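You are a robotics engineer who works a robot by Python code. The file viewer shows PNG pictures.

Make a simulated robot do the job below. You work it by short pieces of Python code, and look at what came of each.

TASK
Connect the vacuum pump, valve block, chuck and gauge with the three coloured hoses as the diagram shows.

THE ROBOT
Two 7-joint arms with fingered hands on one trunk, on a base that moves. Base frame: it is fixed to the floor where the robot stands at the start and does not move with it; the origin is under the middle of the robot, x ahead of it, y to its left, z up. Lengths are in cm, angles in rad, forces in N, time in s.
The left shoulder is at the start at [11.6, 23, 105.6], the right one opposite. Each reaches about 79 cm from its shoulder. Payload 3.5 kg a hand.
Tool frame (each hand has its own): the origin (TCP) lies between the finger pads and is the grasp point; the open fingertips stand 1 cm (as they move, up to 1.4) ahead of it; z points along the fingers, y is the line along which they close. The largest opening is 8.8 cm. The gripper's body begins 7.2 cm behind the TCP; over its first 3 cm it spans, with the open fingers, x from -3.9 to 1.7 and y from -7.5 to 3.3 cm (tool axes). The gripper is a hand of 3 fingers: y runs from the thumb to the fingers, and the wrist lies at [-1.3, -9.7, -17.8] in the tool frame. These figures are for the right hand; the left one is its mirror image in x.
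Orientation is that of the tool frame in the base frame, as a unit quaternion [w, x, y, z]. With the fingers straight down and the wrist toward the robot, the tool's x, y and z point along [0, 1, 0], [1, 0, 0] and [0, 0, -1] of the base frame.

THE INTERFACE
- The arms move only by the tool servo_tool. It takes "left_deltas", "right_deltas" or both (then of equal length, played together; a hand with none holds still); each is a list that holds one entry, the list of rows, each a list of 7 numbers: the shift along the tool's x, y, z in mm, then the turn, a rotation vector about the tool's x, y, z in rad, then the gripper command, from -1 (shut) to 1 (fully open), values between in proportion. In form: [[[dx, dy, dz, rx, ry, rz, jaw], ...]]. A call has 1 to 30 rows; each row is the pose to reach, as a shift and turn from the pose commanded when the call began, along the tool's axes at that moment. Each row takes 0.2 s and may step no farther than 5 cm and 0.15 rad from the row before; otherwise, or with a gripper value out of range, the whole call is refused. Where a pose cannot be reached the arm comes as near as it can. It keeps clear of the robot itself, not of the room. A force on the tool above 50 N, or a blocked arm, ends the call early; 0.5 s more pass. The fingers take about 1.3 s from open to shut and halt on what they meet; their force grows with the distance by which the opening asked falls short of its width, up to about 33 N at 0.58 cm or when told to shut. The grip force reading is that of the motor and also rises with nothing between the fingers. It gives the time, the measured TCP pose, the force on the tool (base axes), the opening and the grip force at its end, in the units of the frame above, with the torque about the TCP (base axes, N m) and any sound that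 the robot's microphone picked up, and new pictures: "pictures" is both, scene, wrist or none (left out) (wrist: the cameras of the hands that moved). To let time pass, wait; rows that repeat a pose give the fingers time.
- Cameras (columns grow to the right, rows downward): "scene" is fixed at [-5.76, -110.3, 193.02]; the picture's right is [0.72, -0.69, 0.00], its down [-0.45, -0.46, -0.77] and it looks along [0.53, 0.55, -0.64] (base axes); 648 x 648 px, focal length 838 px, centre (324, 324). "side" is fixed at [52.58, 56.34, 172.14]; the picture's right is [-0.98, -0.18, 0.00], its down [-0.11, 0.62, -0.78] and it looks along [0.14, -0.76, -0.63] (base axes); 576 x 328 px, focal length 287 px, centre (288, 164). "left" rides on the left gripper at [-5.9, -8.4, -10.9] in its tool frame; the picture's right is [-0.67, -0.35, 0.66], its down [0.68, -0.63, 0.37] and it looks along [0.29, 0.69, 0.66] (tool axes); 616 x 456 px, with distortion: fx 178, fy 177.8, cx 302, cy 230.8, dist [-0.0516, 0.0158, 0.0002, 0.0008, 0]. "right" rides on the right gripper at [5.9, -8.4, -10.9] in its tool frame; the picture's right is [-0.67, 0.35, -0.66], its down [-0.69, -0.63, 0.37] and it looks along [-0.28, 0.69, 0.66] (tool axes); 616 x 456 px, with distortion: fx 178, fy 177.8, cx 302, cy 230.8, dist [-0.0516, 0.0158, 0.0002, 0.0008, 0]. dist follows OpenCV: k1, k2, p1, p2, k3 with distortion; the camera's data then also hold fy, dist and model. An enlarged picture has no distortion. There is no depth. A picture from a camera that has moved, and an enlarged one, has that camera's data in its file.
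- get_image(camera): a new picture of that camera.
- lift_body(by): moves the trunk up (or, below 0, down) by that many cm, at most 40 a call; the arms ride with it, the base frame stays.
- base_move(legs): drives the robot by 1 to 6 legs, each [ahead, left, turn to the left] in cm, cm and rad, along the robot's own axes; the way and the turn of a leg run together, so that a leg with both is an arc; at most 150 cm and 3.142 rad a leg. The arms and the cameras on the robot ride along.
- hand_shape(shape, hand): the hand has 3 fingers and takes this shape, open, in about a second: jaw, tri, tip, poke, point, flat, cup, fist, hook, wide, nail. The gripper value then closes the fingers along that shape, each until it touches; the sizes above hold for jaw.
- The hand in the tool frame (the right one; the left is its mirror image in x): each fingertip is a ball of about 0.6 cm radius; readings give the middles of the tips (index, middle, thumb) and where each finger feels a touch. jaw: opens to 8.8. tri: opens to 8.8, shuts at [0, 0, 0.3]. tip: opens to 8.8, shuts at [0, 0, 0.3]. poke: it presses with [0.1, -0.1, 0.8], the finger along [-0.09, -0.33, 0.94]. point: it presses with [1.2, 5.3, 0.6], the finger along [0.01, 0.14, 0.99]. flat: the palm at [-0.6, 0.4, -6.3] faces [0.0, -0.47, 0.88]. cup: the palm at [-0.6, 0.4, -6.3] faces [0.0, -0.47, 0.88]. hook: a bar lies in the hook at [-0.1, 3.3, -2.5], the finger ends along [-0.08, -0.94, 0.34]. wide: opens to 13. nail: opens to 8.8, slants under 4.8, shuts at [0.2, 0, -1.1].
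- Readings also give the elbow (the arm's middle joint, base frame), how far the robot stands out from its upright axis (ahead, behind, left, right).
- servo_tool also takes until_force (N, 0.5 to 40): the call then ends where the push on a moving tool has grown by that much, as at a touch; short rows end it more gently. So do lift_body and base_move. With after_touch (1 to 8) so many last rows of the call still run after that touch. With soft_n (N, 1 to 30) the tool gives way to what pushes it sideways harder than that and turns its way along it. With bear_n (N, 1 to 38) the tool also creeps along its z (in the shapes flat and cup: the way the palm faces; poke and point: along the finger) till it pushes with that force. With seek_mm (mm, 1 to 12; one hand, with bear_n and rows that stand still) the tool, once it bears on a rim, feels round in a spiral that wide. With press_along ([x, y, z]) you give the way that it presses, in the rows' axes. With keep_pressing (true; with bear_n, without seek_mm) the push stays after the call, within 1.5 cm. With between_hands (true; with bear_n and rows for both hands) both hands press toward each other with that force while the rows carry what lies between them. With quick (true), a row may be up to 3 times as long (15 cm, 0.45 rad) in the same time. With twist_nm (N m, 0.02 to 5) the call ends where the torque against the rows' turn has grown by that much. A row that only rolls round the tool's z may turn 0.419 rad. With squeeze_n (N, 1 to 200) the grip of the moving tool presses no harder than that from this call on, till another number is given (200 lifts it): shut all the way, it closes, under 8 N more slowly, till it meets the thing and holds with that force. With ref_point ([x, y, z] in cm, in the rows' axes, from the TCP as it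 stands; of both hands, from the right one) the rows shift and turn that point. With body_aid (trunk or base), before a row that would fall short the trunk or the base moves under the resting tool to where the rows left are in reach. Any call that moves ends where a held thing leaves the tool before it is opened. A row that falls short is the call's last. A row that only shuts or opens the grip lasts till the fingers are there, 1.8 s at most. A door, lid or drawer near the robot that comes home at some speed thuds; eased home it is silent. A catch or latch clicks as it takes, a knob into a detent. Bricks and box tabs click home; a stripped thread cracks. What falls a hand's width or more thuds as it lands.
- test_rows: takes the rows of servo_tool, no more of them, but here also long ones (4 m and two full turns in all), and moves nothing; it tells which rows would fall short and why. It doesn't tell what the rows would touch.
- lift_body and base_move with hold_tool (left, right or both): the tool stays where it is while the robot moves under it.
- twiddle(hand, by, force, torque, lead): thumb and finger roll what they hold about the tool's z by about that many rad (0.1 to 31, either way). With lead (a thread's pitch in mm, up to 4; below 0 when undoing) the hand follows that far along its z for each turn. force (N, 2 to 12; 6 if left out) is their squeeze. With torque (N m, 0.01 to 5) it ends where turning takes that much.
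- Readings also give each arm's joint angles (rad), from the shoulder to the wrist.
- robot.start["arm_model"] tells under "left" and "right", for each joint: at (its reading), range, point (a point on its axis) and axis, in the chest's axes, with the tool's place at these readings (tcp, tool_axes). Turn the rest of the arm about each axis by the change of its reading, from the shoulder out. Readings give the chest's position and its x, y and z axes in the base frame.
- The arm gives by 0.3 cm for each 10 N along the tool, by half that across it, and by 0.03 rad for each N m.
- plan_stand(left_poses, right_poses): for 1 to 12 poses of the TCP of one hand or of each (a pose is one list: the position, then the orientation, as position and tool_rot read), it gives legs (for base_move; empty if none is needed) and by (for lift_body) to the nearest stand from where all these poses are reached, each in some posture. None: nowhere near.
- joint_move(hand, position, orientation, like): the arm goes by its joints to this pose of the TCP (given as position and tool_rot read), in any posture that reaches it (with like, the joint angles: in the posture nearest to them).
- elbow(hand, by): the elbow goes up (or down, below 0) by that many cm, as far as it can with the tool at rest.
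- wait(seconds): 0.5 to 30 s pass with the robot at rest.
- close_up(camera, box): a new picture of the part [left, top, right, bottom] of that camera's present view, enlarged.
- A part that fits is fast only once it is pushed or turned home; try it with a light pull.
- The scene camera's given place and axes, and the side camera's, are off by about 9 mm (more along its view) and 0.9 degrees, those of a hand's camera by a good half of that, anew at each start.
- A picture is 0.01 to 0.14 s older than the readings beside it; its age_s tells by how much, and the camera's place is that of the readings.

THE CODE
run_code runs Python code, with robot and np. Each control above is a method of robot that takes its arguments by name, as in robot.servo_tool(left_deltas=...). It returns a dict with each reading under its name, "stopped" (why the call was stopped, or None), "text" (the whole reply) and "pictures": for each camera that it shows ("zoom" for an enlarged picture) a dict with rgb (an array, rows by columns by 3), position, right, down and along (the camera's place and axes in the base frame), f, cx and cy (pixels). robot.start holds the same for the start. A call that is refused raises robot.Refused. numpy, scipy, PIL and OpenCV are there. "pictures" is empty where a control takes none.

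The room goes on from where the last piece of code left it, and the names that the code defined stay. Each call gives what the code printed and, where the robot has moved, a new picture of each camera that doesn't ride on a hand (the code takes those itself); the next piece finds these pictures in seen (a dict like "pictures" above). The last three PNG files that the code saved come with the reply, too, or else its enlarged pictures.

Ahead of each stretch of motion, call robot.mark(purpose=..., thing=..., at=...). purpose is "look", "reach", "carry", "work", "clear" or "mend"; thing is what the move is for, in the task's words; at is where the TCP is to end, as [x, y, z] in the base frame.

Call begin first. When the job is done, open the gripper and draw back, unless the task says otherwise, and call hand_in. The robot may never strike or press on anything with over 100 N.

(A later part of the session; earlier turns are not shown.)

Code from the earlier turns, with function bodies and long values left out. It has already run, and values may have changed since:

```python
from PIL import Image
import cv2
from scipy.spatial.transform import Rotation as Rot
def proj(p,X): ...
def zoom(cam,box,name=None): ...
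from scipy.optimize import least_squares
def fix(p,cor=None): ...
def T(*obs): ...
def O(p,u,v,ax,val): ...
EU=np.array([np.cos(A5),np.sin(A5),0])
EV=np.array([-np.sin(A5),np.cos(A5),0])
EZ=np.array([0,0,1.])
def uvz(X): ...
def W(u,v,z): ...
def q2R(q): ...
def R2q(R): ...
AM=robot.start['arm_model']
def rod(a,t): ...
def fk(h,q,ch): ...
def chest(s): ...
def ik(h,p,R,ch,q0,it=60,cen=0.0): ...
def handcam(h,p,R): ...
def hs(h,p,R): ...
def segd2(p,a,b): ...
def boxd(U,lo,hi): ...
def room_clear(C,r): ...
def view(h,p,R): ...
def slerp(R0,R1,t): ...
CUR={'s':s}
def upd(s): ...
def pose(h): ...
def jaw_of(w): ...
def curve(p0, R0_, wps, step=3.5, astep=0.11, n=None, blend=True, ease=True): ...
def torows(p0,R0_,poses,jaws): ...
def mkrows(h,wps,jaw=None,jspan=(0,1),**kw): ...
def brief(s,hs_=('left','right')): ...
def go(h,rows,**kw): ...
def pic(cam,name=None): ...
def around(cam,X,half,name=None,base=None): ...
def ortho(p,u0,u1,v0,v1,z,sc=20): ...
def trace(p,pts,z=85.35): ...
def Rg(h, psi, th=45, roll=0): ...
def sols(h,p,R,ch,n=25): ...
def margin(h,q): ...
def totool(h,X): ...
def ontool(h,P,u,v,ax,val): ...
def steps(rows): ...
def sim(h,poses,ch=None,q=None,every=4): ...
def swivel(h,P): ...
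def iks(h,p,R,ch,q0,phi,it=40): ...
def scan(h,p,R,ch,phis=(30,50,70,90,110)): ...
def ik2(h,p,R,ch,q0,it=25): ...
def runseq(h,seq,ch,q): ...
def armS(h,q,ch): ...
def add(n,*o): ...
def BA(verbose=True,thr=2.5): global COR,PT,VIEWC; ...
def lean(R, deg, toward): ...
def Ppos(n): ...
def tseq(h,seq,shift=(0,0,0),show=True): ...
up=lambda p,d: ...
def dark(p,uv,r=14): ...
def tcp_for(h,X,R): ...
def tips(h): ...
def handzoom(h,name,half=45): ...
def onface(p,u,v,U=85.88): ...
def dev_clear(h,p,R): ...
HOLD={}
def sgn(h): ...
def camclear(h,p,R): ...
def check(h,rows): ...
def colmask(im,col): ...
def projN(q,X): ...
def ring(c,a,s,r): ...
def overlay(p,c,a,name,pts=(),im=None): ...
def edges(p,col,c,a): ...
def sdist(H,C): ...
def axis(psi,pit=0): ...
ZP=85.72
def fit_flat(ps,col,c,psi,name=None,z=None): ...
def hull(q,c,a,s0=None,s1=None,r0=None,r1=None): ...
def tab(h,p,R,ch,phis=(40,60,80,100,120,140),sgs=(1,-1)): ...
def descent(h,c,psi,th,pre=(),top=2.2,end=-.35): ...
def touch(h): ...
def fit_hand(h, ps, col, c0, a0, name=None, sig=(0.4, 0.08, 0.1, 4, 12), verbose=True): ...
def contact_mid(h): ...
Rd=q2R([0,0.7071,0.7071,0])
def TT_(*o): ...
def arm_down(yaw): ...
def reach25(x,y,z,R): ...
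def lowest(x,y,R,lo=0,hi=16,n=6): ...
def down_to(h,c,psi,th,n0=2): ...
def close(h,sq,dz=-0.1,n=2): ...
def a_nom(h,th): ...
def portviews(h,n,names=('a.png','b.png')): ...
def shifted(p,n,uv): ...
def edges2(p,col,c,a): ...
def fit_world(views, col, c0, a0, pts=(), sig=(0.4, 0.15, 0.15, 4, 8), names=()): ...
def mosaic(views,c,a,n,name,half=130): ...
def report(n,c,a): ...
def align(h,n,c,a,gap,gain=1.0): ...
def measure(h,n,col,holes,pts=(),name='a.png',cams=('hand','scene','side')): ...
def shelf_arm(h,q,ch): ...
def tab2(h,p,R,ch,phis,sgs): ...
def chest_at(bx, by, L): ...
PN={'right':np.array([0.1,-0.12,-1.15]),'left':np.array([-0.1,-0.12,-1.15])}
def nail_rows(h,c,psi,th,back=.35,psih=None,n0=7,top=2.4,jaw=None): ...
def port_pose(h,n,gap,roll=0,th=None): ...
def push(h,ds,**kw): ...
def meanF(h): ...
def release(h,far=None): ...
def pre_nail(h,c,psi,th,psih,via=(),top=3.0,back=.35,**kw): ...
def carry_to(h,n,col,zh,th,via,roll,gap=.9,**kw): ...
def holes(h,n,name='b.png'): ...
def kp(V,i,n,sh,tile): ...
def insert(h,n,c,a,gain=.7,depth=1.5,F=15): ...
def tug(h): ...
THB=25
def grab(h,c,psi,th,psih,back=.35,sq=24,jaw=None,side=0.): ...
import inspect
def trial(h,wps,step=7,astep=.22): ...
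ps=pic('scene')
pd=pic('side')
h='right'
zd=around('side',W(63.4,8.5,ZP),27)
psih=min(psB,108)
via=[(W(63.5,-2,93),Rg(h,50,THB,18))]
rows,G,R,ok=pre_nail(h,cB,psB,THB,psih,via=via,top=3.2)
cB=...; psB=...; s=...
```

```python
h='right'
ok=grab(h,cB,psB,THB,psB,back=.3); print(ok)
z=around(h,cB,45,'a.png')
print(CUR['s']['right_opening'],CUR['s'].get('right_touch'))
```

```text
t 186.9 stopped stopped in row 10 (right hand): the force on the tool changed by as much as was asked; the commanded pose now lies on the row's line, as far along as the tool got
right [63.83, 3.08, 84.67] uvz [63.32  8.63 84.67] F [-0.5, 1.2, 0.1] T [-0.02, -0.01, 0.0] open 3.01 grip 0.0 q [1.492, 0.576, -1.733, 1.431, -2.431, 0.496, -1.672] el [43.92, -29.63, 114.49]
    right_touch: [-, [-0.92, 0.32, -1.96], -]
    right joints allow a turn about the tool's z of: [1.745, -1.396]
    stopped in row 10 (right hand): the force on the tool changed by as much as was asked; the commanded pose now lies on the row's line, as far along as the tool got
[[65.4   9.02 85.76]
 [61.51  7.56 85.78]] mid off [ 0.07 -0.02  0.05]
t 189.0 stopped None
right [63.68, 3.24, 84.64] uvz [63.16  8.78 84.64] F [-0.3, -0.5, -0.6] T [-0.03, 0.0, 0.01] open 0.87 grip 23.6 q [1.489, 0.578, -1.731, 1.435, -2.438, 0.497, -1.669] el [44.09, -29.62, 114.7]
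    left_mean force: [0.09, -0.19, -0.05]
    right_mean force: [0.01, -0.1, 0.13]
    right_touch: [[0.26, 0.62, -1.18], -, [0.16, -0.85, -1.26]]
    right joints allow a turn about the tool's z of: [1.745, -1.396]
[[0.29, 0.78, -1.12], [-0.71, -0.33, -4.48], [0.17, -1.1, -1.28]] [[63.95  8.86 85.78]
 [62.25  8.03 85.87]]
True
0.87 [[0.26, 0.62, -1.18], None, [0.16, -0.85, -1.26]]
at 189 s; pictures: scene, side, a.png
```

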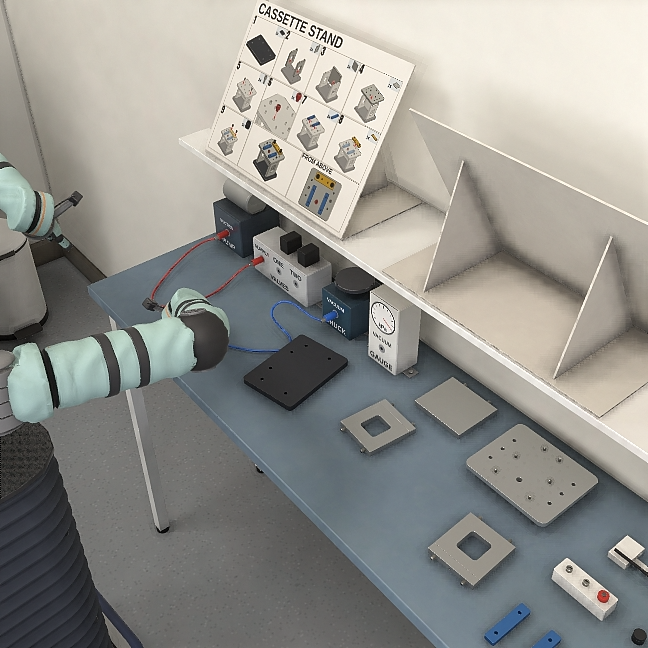

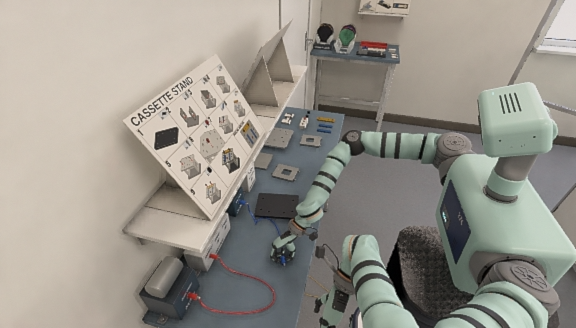

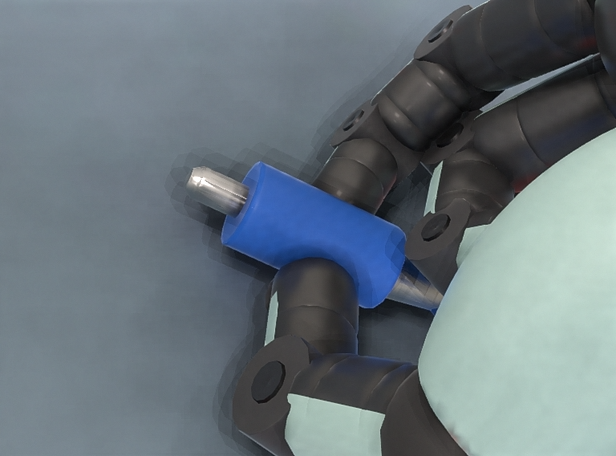

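```python
h='right'; th=THB
c,a=fit_hand(h,[z],'blue',contact_mid(h)+a_nom(h,th)*.3+np.array([0,0,-.1]),a_nom(h,th),'a.png',sig=(.4,.1,.12,5,2)); HOLD[h]=(c,a)
P1=port_pose(h,'two',3.6,16,th); p0,R0_=pose(h)
pe=P1[0]-np.array([18,0,0])+EV*1.0+EZ*.5
wps=[(p0+EZ*2.5,R0_),(W(62.5,6,89.5),Rg(h,60,th,20)),(pe,P1[1])]
rows,poses=mkrows(h,wps,step=3,astep=.115); t=check(h,rows); print(len(rows),steps(rows),t,uvz(pe))
if 'every row' in t:
    robot.mark(purpose='carry',thing='second plug of the blue hose to the valve port TWO',at=[float(x) for x in port_pose(h,'two',.9,16,th)[0]])
    s=go(h,rows)
    pr2=pic('right','b.png')
```

```text
in hand: d(ax,y,w,yaw,pitch) [-0.21 -0.    0.11 -5.67 -0.85] c [ 0.24 -0.12 -1.19] a [ 0.91 -0.1   0.41] tilt 24.2 med res 0.95
21 (np.float64(1.0373632260344294), 0.11361597237520117) every row is in reach [62.43  3.08 88.77]
t 193.6 stopped None
right [62.54, -2.31, 88.88] uvz [62.5   3.15 88.88] F [-0.7, 0.0, -0.4] T [-0.02, -0.04, 0.03] open 0.8 grip 23.0 q [1.674, 0.326, -1.691, 1.299, -2.403, 1.871, -0.442] el [44.93, -20.77, 118.07]
    right_touch: [[0.34, 0.57, -1.14], -, [0.16, -0.82, -1.22]]
    right joints allow a turn about the tool's z of: [3.491, -1.571]
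at 194 s; pictures: scene, side, a.png, b.png
```

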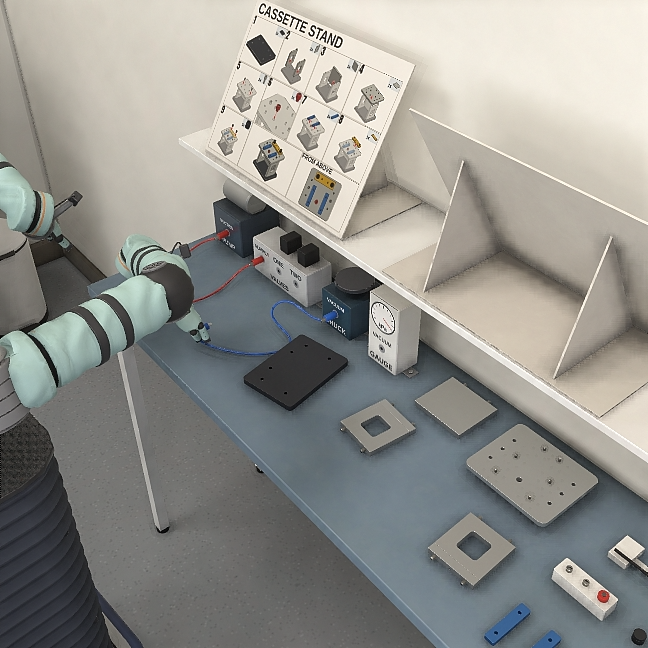

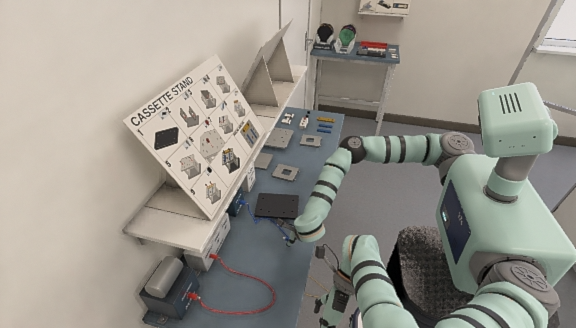

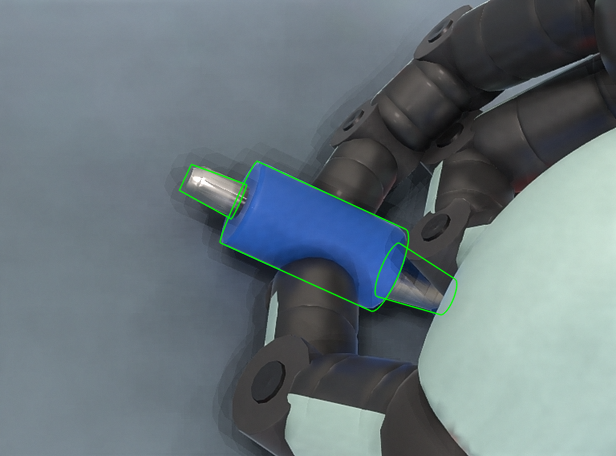

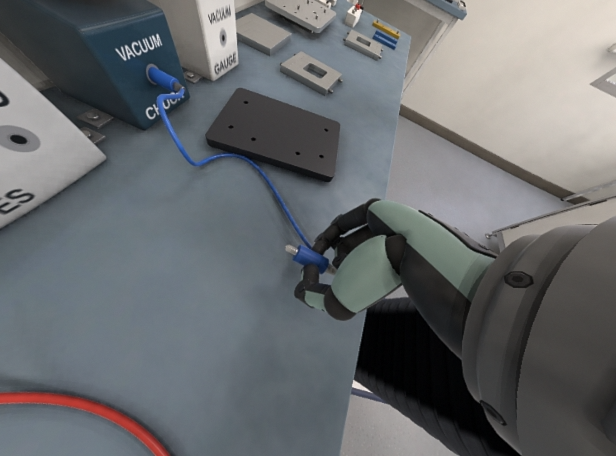

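```python
h='right'
s=upd(robot.base_move(legs=[[18,0,0]])); brief(s,('right',)); print(s['robot x, y, heading'])
p,R=pose(h); z=around(h,p+R@HOLD[h][0],45)
c,a=fit_hand(h,[z],'blue',contact_mid(h)+a_nom(h,th)*.3+np.array([0,0,-.1]),a_nom(h,th),'a.png',sig=(.4,.1,.12,5,2)); HOLD[h]=(c,a)
pr2=pic('right','b.png')
```

```text
t 195.8 stopped None
right [80.31, -2.67, 88.86] uvz [80.24  4.34 88.86] F [-1.3, -0.5, -0.5] T [0.0, -0.01, 0.04] open 0.8 grip 23.2 q [1.674, 0.328, -1.691, 1.306, -2.405, 1.871, -0.442] el [62.85, -20.73, 118.19]
    right_touch: [[0.26, 0.63, -1.1], -, [0.16, -0.81, -1.17]]
[26.36, 0.32, -0.008]
in hand: d(ax,y,w,yaw,pitch) [-0.12 -0.01  0.1   0.31 -0.08] c [ 0.33 -0.1  -1.07] a [0.91 0.01 0.42] tilt 24.9 med res 2.53
at 196 s; pictures: scene, side, a.png, b.png
```

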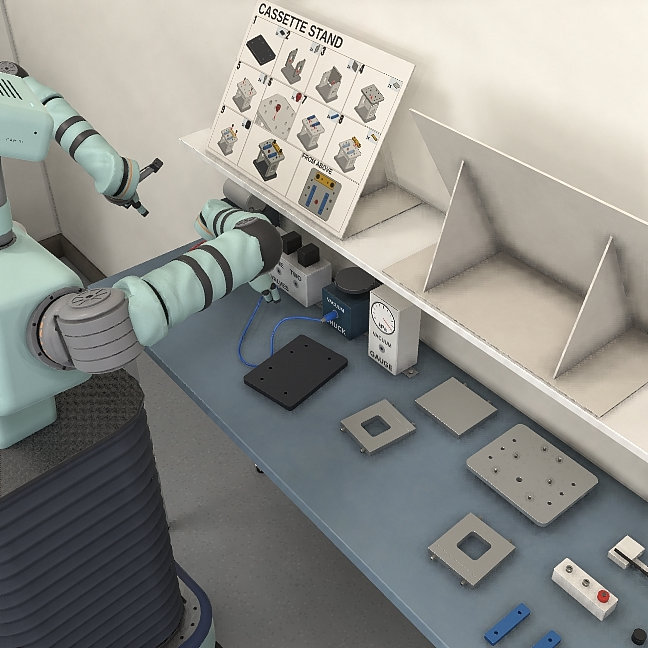

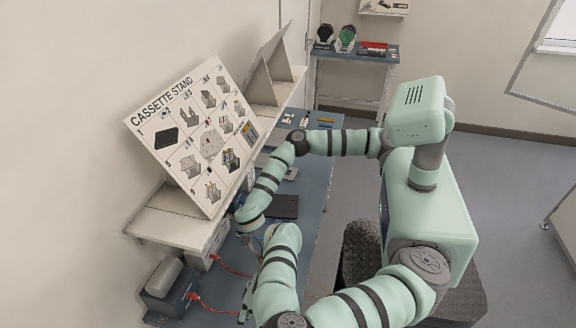

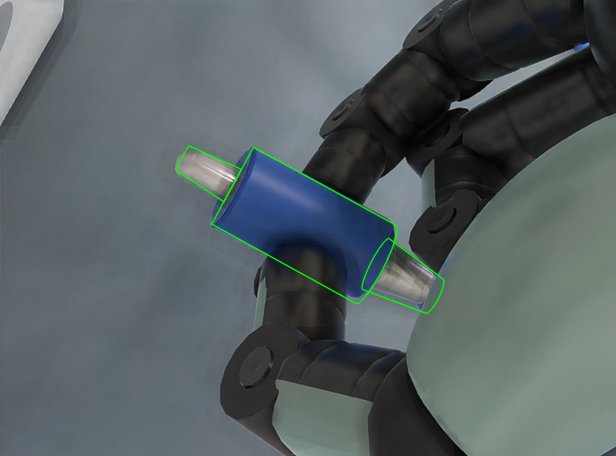

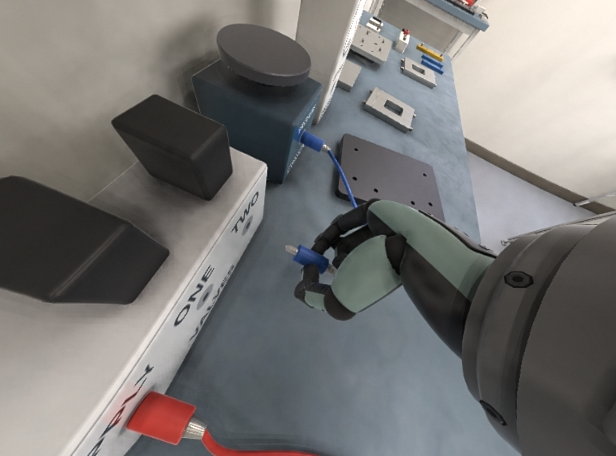

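```python
h='right'
P1=port_pose(h,'two',.9,16,THB)
rows,poses=mkrows(h,[P1],step=1.2,astep=.06); t=check(h,rows+torows(*pose(h),[(P1[0]+EU*2,P1[1])],[-1])); print(len(rows),t)
if 'every row' in t:
    s=go(h,rows,until_force=6)
    hs=holes(h,'two')
    c,a,e,V=measure(h,'two','blue',{'hand':(0,0),'scene':(0,0),'side':(0,0)})
```

```text
5 every row is in reach
t 197.7 stopped None
right [82.87, -3.7, 88.27] uvz [82.88  3.54 88.27] F [0.2, 0.6, 0.8] T [0.02, 0.0, -0.02] open 0.8 grip 24.3 q [1.656, 0.349, -1.71, 1.272, -2.442, 1.772, -0.497] el [62.51, -21.56, 117.22]
    right_touch: [[0.3, 0.58, -1.06], -, [0.41, -0.84, -1.26]]
    right joints allow a turn about the tool's z of: [3.665, -1.396]
hand [2.23 2.9 ] 90
scene [-0.12  1.48] 124
side [0.5  1.16] 46
tip-hole (u,v,z) [-0.78 -0.33 -0.01] yaw -4.6 pitch 2.1
at 198 s; pictures: scene, side, b.png, a.png
```

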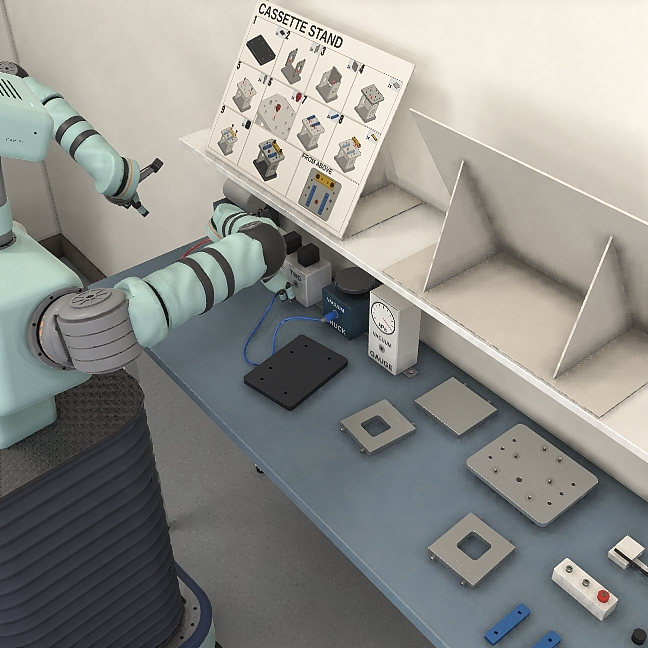

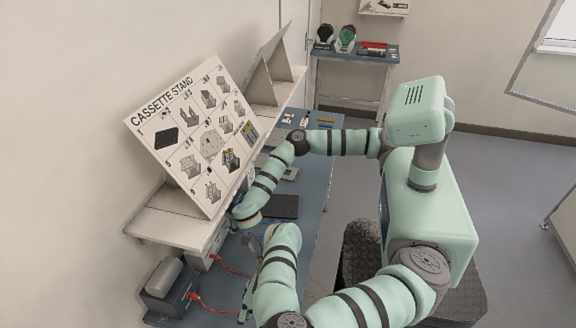

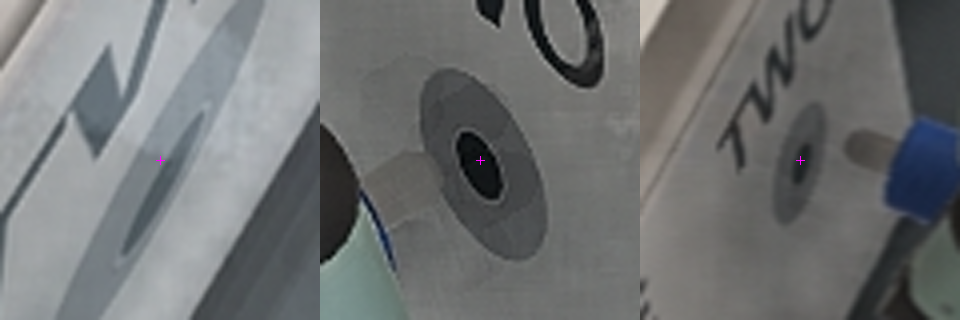

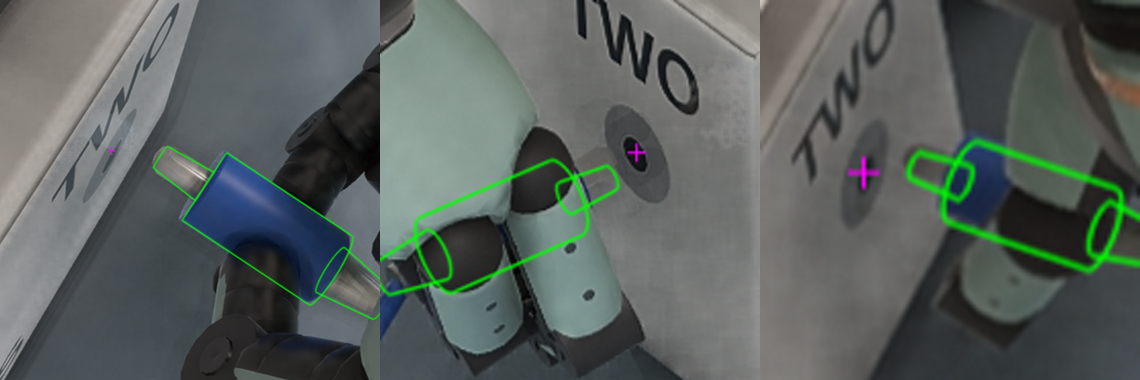

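```python
h='right'
pts=[kp(V,1,'two',0,(100,177)),kp(V,2,'two',0,(222,148))]
c,a,e,V2=measure(h,'two','blue',{'hand':(1.25,5.75),'scene':(-.1,1.3),'side':(.3,1.0)},pts=pts)
p,R=pose(h); print('in hand',R.T@(c-p),R.T@a)
```

```text
tip-hole (u,v,z) [-0.67 -0.26  0.4 ] yaw -2.7 pitch 8.9
in hand [ 0.71 -0.11 -1.05] [0.96 0.01 0.27]
at 198 s; pictures: a.png
```

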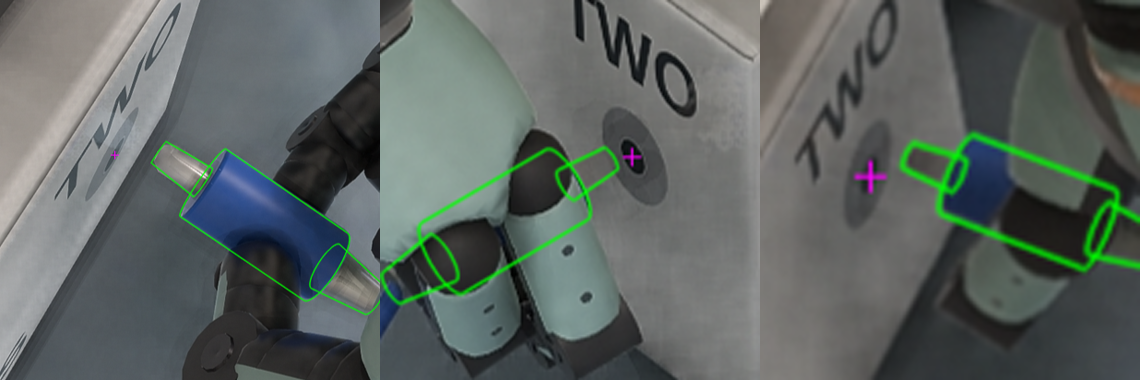

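```python
h='right'; p,R=pose(h)
z=around(h,p+R@HOLD[h][0],45)
c_,a_=fit_hand(h,[z],'blue',HOLD[h][0],HOLD[h][1],'c.png',sig=(.4,.1,.12,5,4))
report('two',p+R@c_,R@a_)
T_=[]
for q,hw in zip(V,(130,60,45)):
    u=proj(fix(q),PT['two']-EU*.8); w=cv2.getRectSubPix(np.ascontiguousarray(q['rgb']),(2*hw,2*hw),(float(u[0]-.5),float(u[1]-.5))); w=cv2.resize(w,(600,600),interpolation=cv2.INTER_CUBIC)
    w=np.clip((w.astype(float)-20)*1.6,0,255).astype(np.uint8); T_.append(w); print(u,hw,q['f'])
Image.fromarray(np.hstack(T_)).save('a.png')
```

```text
in hand: d(ax,y,w,yaw,pitch) [ 0.2   0.07  0.09  4.84 -4.02] c [ 0.48 -0.03 -0.9 ] a [0.93 0.09 0.36] tilt 20.9 med res 1.88
tip-hole (u,v,z) [-0.8  -0.4  -0.09] yaw -5.8 pitch 2.5
[259.37 200.27] 130 889.4
[352.7  313.73] 60 5030.0
[279.19 161.95] 45 1742.0
at 198 s; pictures: c.png, a.png
```

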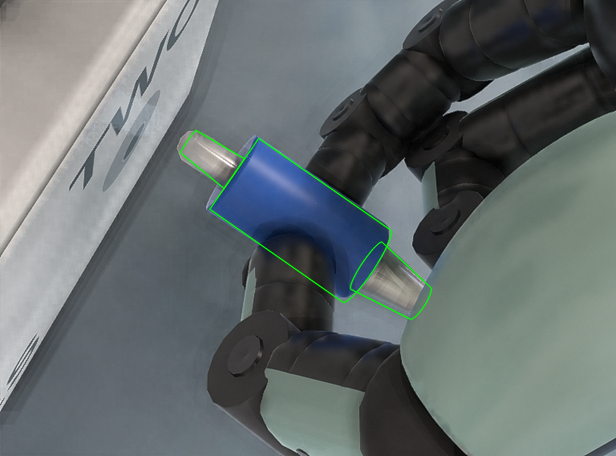

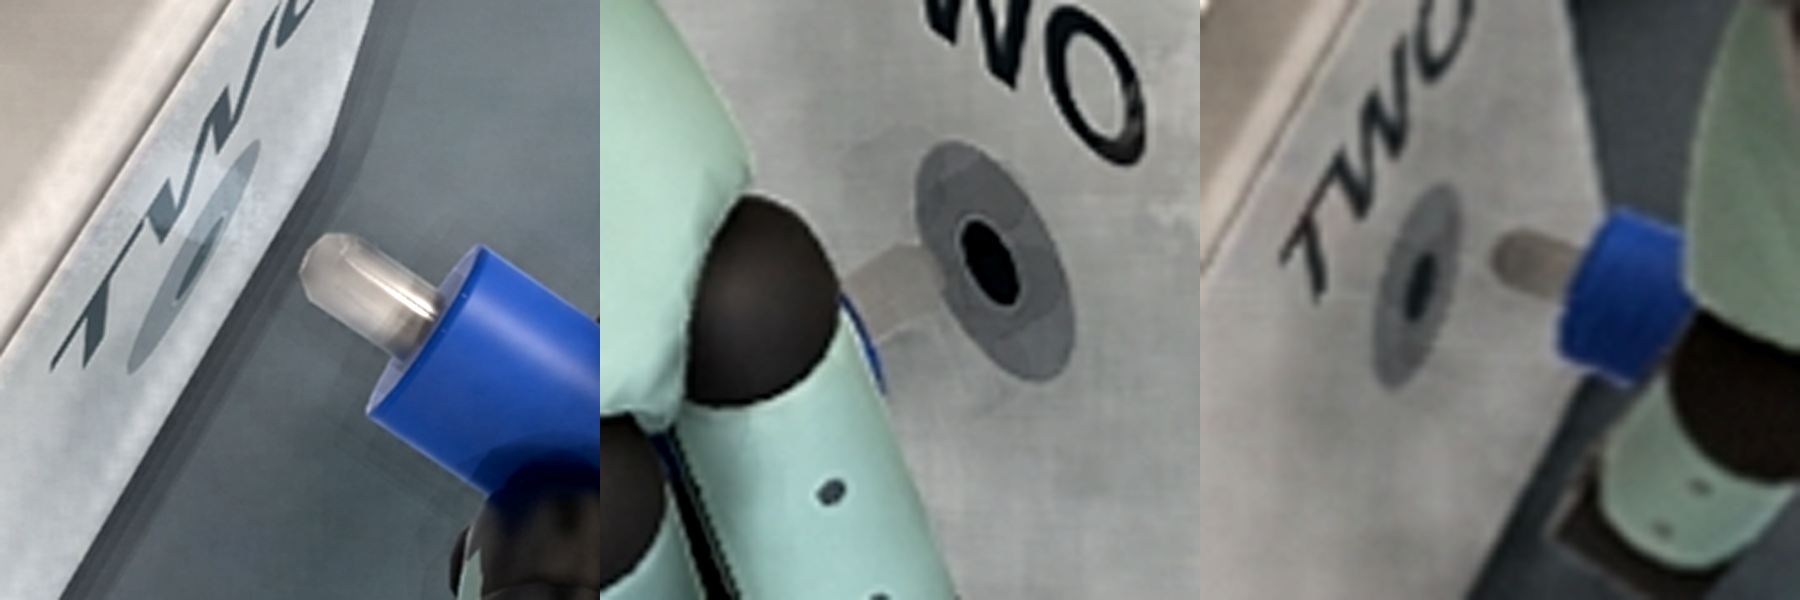

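```python
def tile2px(i,xy):
    hw=(130,60,45)[i]; u=proj(fix(V[i]),PT['two']-EU*.8); return u+(np.array(xy,float)-300)*(2*hw/600)
holepx=[tile2px(0,(199,260)),tile2px(1,(390,263)),tile2px(2,(220,286))]
pinpx=[tile2px(0,(338,272)),tile2px(1,(308,281)),tile2px(2,(320,257))]
Q=[fix(q) for q in V]
sh=[holepx[i]-proj(Q[i],PT['two']) for i in range(3)]; print(sh)
def solveX(obs):
    f=lambda X:np.concatenate([(proj(Q[i],X)+sh[i]-u)/Q[i]['f']*np.linalg.norm(Q[i]['position']-X) for i,u in obs])
    r=least_squares(f,PT['two']-EU); return r.x,r.fun
X,res=solveX(list(enumerate(pinpx))); print('pin',uvz(X-PT['two']),res.round(2))
for pr_ in [(0,1),(0,2),(1,2)]:
    X2,res=solveX([(i,pinpx[i]) for i in pr_]); print(pr_,uvz(X2-PT['two']),res.round(2))
print('cam',uvz(Q[0]['position']-PT['two']))
print(tips(h)-uvz(PT['two']), uvz(pose(h)[0]+pose(h)[1]@contact_mid(h)-PT['two']))
```

```text
[array([0.41, 6.65]), array([-0.32,  1.3 ]), array([0.49, 0.83])]
pin [-0.9  -0.25  0.4 ] [ 0.   -0.   -0.01  0.   -0.   -0.  ]
(0, 1) [-0.89 -0.25  0.4 ] [-0.   -0.   -0.01  0.  ]
(0, 2) [-0.9  -0.25  0.4 ] [ 0. -0. -0.  0.]
(1, 2) [-0.9  -0.25  0.41] [-0.  0. -0. -0.]
cam [-1.75  5.05 13.27]
[[-3.17 -1.05 -0.3 ]
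 [-5.76 -0.9   2.92]
 [-3.16  0.87  0.35]] [-3.2  -0.13  0.02]
at 198 s; pictures: none, as the robot has not moved
```

```python
h='right'
p1,R1=align(h,'two',c,a,.12,.6); pf=p1+EU*1.1
q0=np.array(CUR['s']['right_joint angles']); ch=chest(CUR['s'])
ph=swivel(h,fk(h,q0,ch)[2]); q,e_=iks(h,pf,R1,ch,q0,ph)
cl=shelf_arm(h,q,ch); print(np.degrees(ph),q,e_,cl,shelf_arm(h,q0,ch),dev_clear(h,pf,R1))
t=check(h,torows(*pose(h),[(p1,R1),(p1+EU*1.6,R1)],[-1,-1])); print(t)
if cl>.8 and 'every row' in t:
    s=insert(h,'two',c,a,gain=.6,depth=1.55); print(s['text'].split('\n')[-3:])
    p,R=pose(h); z=around(h,p+R@HOLD[h][0],45,'a.png')
```

```text
110.54006716363092 [ 1.65  0.31 -1.7   1.09 -2.34  1.74 -0.69] 0.00032220241940968423 1.6403112622039364 2.9400930352624366 {'chuck': (3.4, 8), 'valves': (0.6, 1), 'knobs': (2.3, 1), 'shelf': (3.6, 12), 'table': (1.8, 1)}
every row is in reach
t 200.6 stopped None
right [84.61, -3.59, 88.12] uvz [84.6   3.8  88.12] F [-9.5, -2.4, -0.5] T [0.03, -0.08, -0.08] open 0.79 grip 23.9 q [1.649, 0.305, -1.693, 1.096, -2.346, 1.747, -0.684] el [62.52, -20.42, 116.91]
    left_mean force: [0.1, -0.27, 0.05]
    right_mean force: [-10.82, -1.89, -1.29]
    right_touch: [[0.34, 0.71, -1.09], -, [0.1, -0.65, -1.22]]
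    right joints allow a turn about the tool's z of: [3.84, -1.396]
advance [1.32 0.07 0.03] F [-10.61  -2.83  -1.29]
['stands out: [61.9, 24.4, 49.8, 30.1]', 'chest position: [26.83, 0.02, 117.54]', 'chest axes: [[0.9939, -0.0066, -0.1104], [0.0066, 1.0, -0.0005], [0.1104, -0.0002, 0.9939]]']
at 201 s; pictures: scene, side, a.png
```

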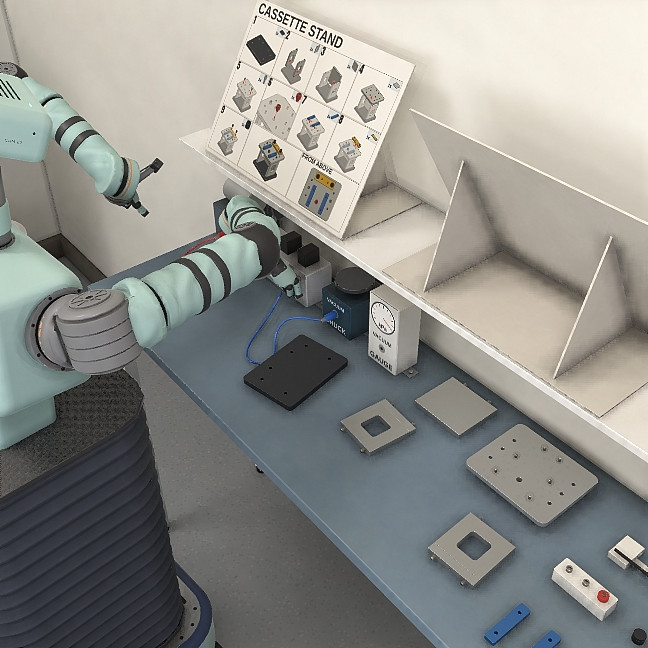

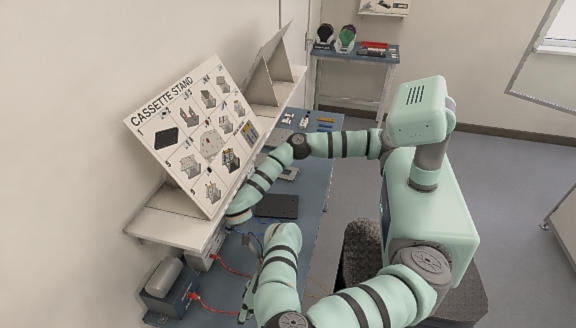

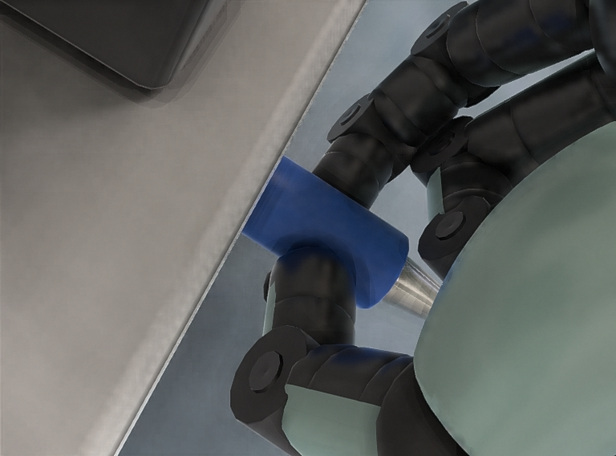

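```python
h='right'
hs=holes(h,'two')
c2,a2,e,V3=measure(h,'two','blue',{'hand':(.4,6.6),'scene':(-.3,1.3),'side':(.5,.8)})
print(CUR['s']['text'])
```

```text
hand [-7.45 -3.54] 117
scene [-4.04 -0.4 ] 99
side [4.11 5.48] 167
tip-hole (u,v,z) [ 0.75 -0.07 -0.35] yaw -1.1 pitch -4.0
time: 200.6
left_position: [69.33, 26.97, 101.21]
left_tool_rot: [0.228, -0.025, 0.973, 0.006]
left_ft_force: [-0.6, -0.3, -0.5]
left_mean force: [0.1, -0.27, 0.05]
left_ft_torque: [0.02, 0.03, -0.01]
left_opening: 3.24
left_grasp_force: 0.1
left_shape: nail
left_fingertips: [[-0.12, 2.24, -1.02], [0.74, -0.31, -3.9], [-0.09, -2.24, -1.21]]
left_joint angles: [1.836, 1.187, -1.777, 2.323, 2.033, -2.271, -2.187]
left_elbow: [54.57, 42.23, 128.43]
right_position: [84.61, -3.59, 88.12]
right_tool_rot: [-0.131, 0.974, -0.064, 0.174]
right_ft_force: [-9.5, -2.4, -0.5]
right_mean force: [-10.82, -1.89, -1.29]
right_ft_torque: [0.03, -0.08, -0.08]
right_opening: 0.79
right_grasp_force: 23.9
right_shape: nail
right_fingertips: [[0.36, 0.85, -1.1], [-0.69, -0.19, -4.96], [0.07, -1.1, -1.25]]
right_touch: [[0.34, 0.71, -1.09], -, [0.1, -0.65, -1.22]]
right_joint angles: [1.649, 0.305, -1.693, 1.096, -2.346, 1.747, -0.684]
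right_elbow: [62.52, -20.42, 116.91]
right joints allow a turn about the tool's z of: [3.84, -1.396]
trunk travel left (down, up): [-25.3, 20.2]
robot x, y, heading: [26.34, 0.32, -0.008]
stands out: [61.9, 24.4, 49.8, 30.1]
chest position: [26.83, 0.02, 117.54]
chest axes: [[0.9939, -0.0066, -0.1104], [0.0066, 1.0, -0.0005], [0.1104, -0.0002, 0.9939]]
at 201 s; pictures: b.png, a.png
```

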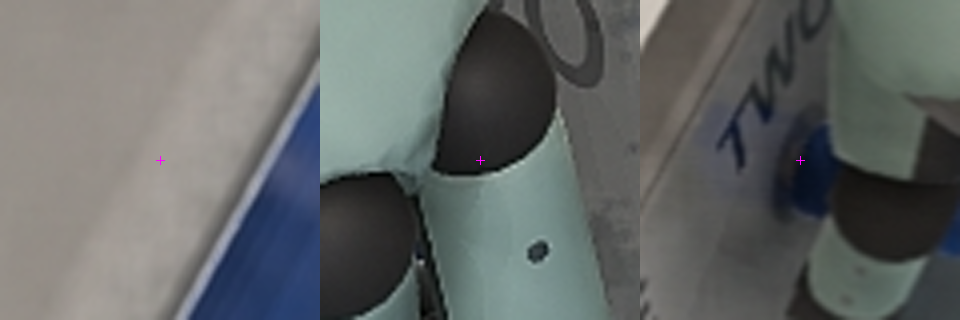

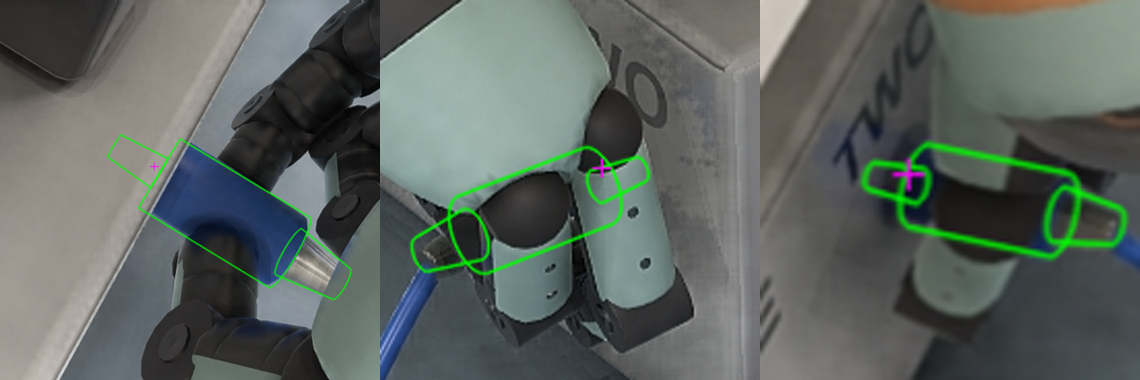

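```python
h='right'
s=push(h,[(.02,-.06,-.03),(.07,-.09,-.04),(.12,-.09,-.04),(.17,-.09,-.04),(.17,-.09,-.04),(.17,-.09,-.04)],until_force=6)
print([l for l in s['text'].split('\n') if 'heard' in l], meanF(h))
p,R=pose(h); z=around(h,p+R@HOLD[h][0],45,'a.png')
```

```text
t 202.0 stopped None
right [84.61, -3.55, 88.11] uvz [84.6   3.84 88.11] F [-10.9, -0.8, -0.2] T [-0.02, -0.11, -0.09] open 0.88 grip 24.0 q [1.648, 0.305, -1.693, 1.091, -2.346, 1.742, -0.686] el [62.52, -20.42, 116.91]
    left_mean force: [-0.32, -0.58, -0.21]
    right_mean force: [-10.97, -1.02, 0.56]
    right_touch: [[0.32, 0.55, -1.06], -, [0.21, -0.71, -1.24]]
    right joints allow a turn about the tool's z of: [3.84, -1.396]
    heard: snap
moved [-0.    0.04 -0.01] [[0.36, 0.85, -1.1], [-0.69, -0.19, -4.96], [0.07, -1.1, -1.25]]
['heard: snap'] [-10.84  -1.97   0.56]
at 202 s; pictures: scene, side, a.png
```

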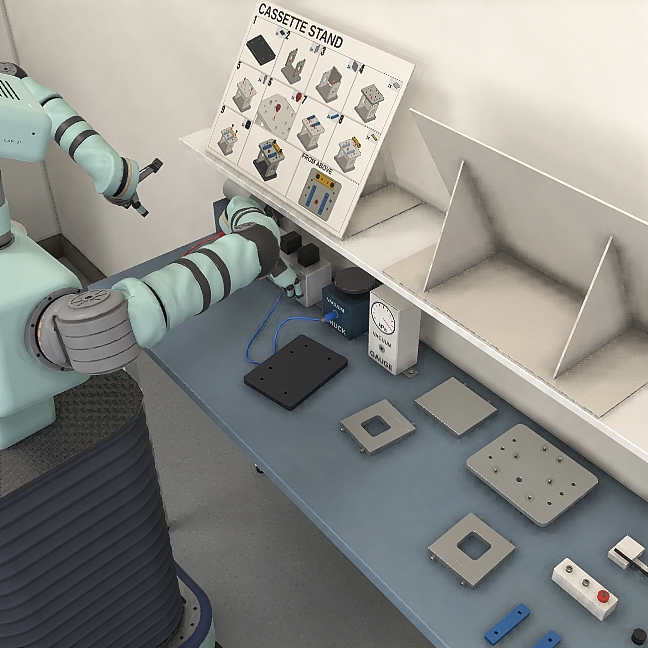

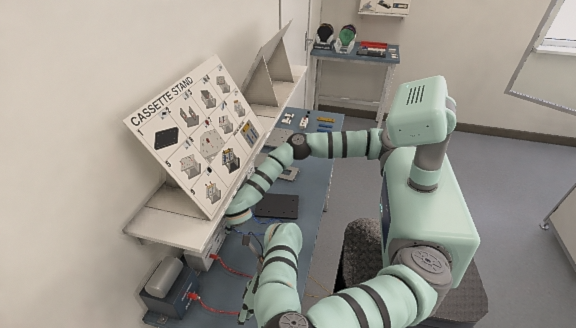

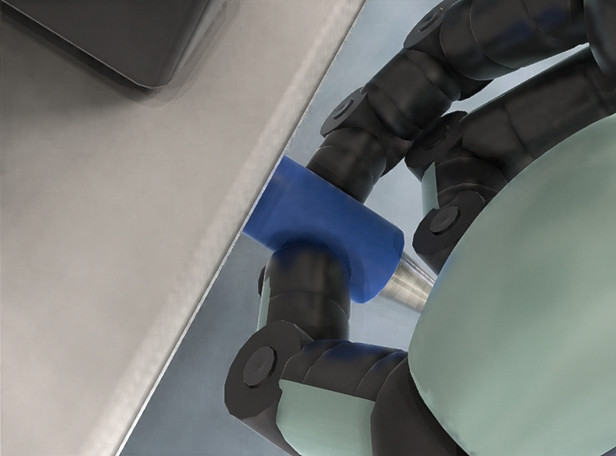

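```python
h='right'
robot.mark(purpose='work',thing='blue hose plug in port TWO (light pull)',at=[float(x) for x in pose(h)[0]-EU*.3])
ok=tug(h); print(ok)
if ok:
    s=release(h)
    pr2=pic('right','a.png')
```

```text
t 203.1 stopped None
right [84.45, -3.69, 88.11] uvz [84.45  3.68 88.11] F [2.4, -0.3, 0.6] T [0.02, 0.04, -0.01] open 0.88 grip 24.3 q [1.651, 0.316, -1.695, 1.122, -2.349, 1.749, -0.67] el [62.65, -20.75, 117.19]
    left_mean force: [0.0, -0.05, -0.25]
    right_mean force: [2.22, -1.0, 1.29]
    right_touch: [[0.23, 0.61, -1.11], -, [0.26, -0.77, -1.23]]
    right joints allow a turn about the tool's z of: [3.84, -1.396]
moved [-0.15 -0.15  0.  ] [[0.36, 0.85, -1.1], [-0.69, -0.19, -4.96], [0.3, -1.1, -1.23]]
pull [ 2.3  -0.8   1.29]
True
t 205.5 stopped None
right [80.87, -3.4, 91.89] uvz [80.86  3.66 91.89] F [0.4, -0.8, 0.1] T [0.0, 0.01, 0.03] open 3.22 grip 0.0 q [1.735, 0.41, -1.688, 1.372, -2.34, 1.834, -0.574] el [62.61, -22.66, 120.68]
    right joints allow a turn about the tool's z of: [3.665, -1.396]
at 206 s; pictures: scene, side, a.png
```

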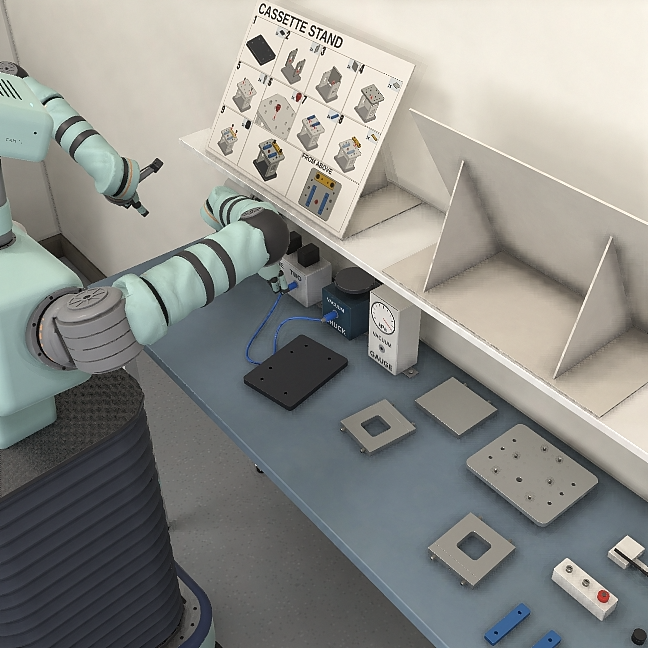

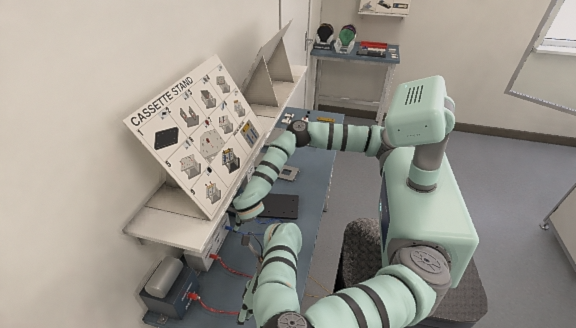

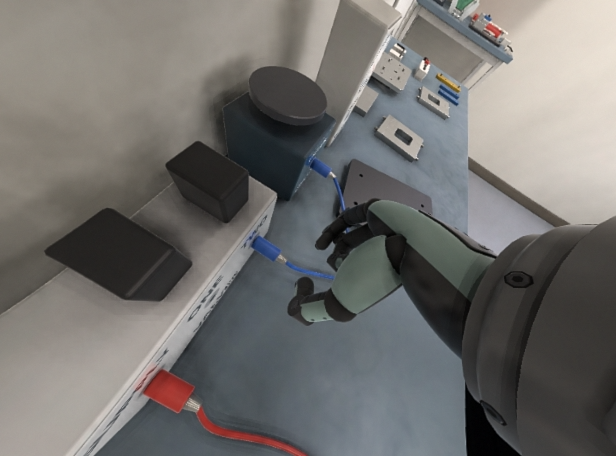

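```python
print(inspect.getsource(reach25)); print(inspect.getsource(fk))
print(w, Rd)
def ps_(p,R,h='right'):
    q=Rot.from_matrix(R).as_quat(); P=[[*map(float,p),float(q[3]),*map(float,q[:3])]]
    try: r=robot.plan_stand(**{h+'_poses':P}); return r['text'].replace('\n',' | ')[:200]
    except Exception as e: return str(e)[:200]
for zz in (1,3,5,6,7,8,10):
    print(zz,ps_([45,-33,zz],arm_down(0)))
```

```text
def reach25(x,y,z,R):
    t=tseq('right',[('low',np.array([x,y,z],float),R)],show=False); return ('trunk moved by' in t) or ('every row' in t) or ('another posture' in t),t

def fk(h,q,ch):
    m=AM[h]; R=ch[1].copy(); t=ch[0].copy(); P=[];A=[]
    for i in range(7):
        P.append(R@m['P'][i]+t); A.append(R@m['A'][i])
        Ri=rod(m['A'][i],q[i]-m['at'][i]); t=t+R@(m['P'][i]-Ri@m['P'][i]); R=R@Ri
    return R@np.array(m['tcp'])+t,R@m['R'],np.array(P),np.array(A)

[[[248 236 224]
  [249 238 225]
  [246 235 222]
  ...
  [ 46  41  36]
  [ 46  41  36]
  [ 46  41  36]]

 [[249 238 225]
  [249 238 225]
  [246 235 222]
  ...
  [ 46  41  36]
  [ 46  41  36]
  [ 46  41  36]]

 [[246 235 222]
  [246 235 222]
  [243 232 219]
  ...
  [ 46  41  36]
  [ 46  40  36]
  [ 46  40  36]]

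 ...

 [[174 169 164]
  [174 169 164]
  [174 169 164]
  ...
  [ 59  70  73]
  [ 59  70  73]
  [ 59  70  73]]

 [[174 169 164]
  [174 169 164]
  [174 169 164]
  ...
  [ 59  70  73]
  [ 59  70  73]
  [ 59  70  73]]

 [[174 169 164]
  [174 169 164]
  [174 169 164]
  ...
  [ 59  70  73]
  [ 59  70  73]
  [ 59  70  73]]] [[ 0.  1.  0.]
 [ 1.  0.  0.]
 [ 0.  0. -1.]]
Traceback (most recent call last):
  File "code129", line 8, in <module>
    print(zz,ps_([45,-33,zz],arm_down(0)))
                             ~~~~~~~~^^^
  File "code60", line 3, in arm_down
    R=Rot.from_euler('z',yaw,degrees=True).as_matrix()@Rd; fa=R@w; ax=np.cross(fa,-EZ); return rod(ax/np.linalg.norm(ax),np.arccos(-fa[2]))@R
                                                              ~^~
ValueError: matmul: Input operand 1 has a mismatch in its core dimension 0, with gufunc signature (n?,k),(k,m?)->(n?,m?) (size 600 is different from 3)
at 206 s; pictures: none, as the robot has not moved
```

```python
WR=np.array([1.3,9.7,17.8]); WRu=WR/np.linalg.norm(WR)
def arm_down(yaw,h='right',v=None):
    v=WR.copy() if v is None else np.array(v,float)
    if h=='left': v=v*[-1,1,1]
    v=v/np.linalg.norm(v)
    R=Rot.from_euler('z',yaw,degrees=True).as_matrix()@Rd; fa=R@v; ax=np.cross(fa,-EZ); return rod(ax/np.linalg.norm(ax),np.arccos(-fa[2]))@R
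for zz in (1,3,5,6,7,8,10,14):
    print(zz,ps_([45,-33,zz],arm_down(0)))
for zz in (2,5,7,8,10):
    print(zz,reach25(45,-33,zz,arm_down(0)))
# arm lengths from the model
P=AM['right']['P']; A=AM['right']['A']
ch0=(np.zeros(3),np.eye(3))
q=np.array([0,0,0,0.035,0,0,0.]); p_,R_,P_,A_=fk('right',q,ch0); print(P_,p_)
```

```text
1 legs: None | by: None
3 legs: None | by: None
5 legs: None | by: None
6 legs: None | by: None
7 legs: None | by: None
8 legs: None | by: None
10 legs: None | by: None
14 legs: None | by: None
2 (False, 'right hand would fall short: row 1 (row 1: the arm is stretched; short by 48.1 cm and 0.873 rad; no clear posture reaches the last pose from here; with body_aid the robot looks for a place from which the rows are in reach)')
5 (False, 'right hand would fall short: row 1 (row 1: the arm is stretched; short by 44.8 cm and 0.82 rad; no clear posture reaches the last pose from here; with body_aid the robot looks for a place from which the rows are in reach)')
7 (False, 'right hand would fall short: row 1 (row 1: the arm is stretched; short by 42.3 cm and 0.803 rad; no clear posture reaches the last pose from here; with body_aid the robot looks for a place from which the rows are in reach)')
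8 (True, 'right hand would fall short: row 1 (row 1: the arm is stretched; short by 41.2 cm and 0.785 rad; the last pose is in reach with the trunk moved by -25.0 cm; with body_aid the robot looks for a place from which the rows are in reach)')
10 (True, 'right hand would fall short: row 1 (row 1: the arm is stretched; short by 38.7 cm and 0.768 rad; the last pose is in reach with the trunk moved by -25.0 cm; with body_aid the robot looks for a place from which the rows are in reach)')
[[  3.58 -17.31   0.03]
 [  3.59 -24.05   0.03]
 [  3.62 -24.05  -9.01]
 [  6.59 -24.04 -30.08]
 [  4.06 -24.04 -39.33]
 [  4.82 -24.04 -58.76]
 [  5.03 -24.04 -64.25]] [  2.64 -22.77 -78.89]
at 206 s; pictures: scene, side
```

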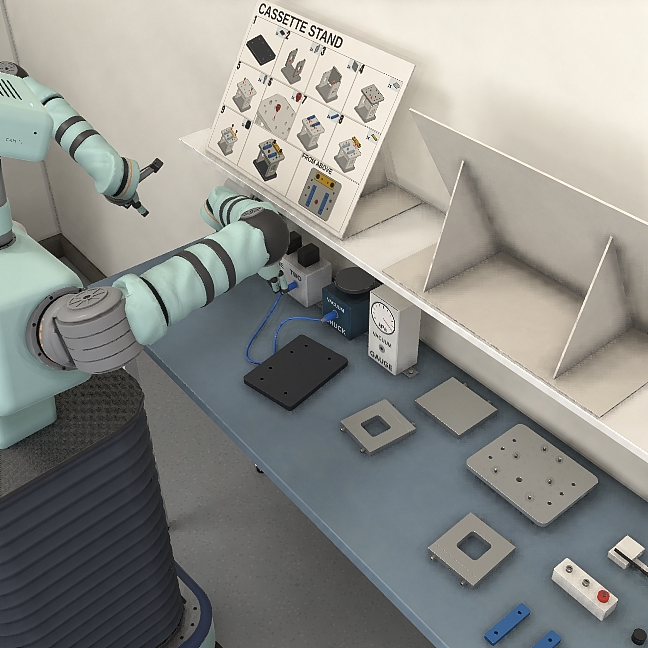

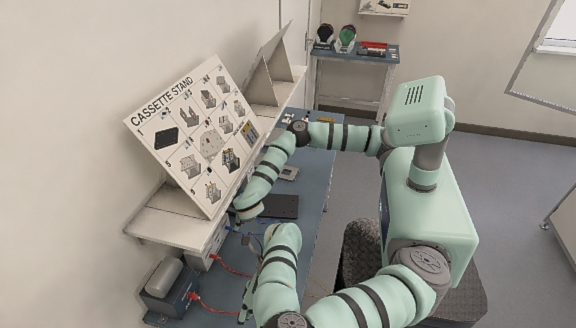

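```python
K0=np.array([77.4,-89.7,86.3])
z1=around('scene',np.array([76,-86,86.3]),54,'a.png')
z2=around('right',K0,38,'b.png')
z3=around('side',K0,28,'c.png')
```

```text
at 206 s; pictures: a.png, b.png, c.png
```

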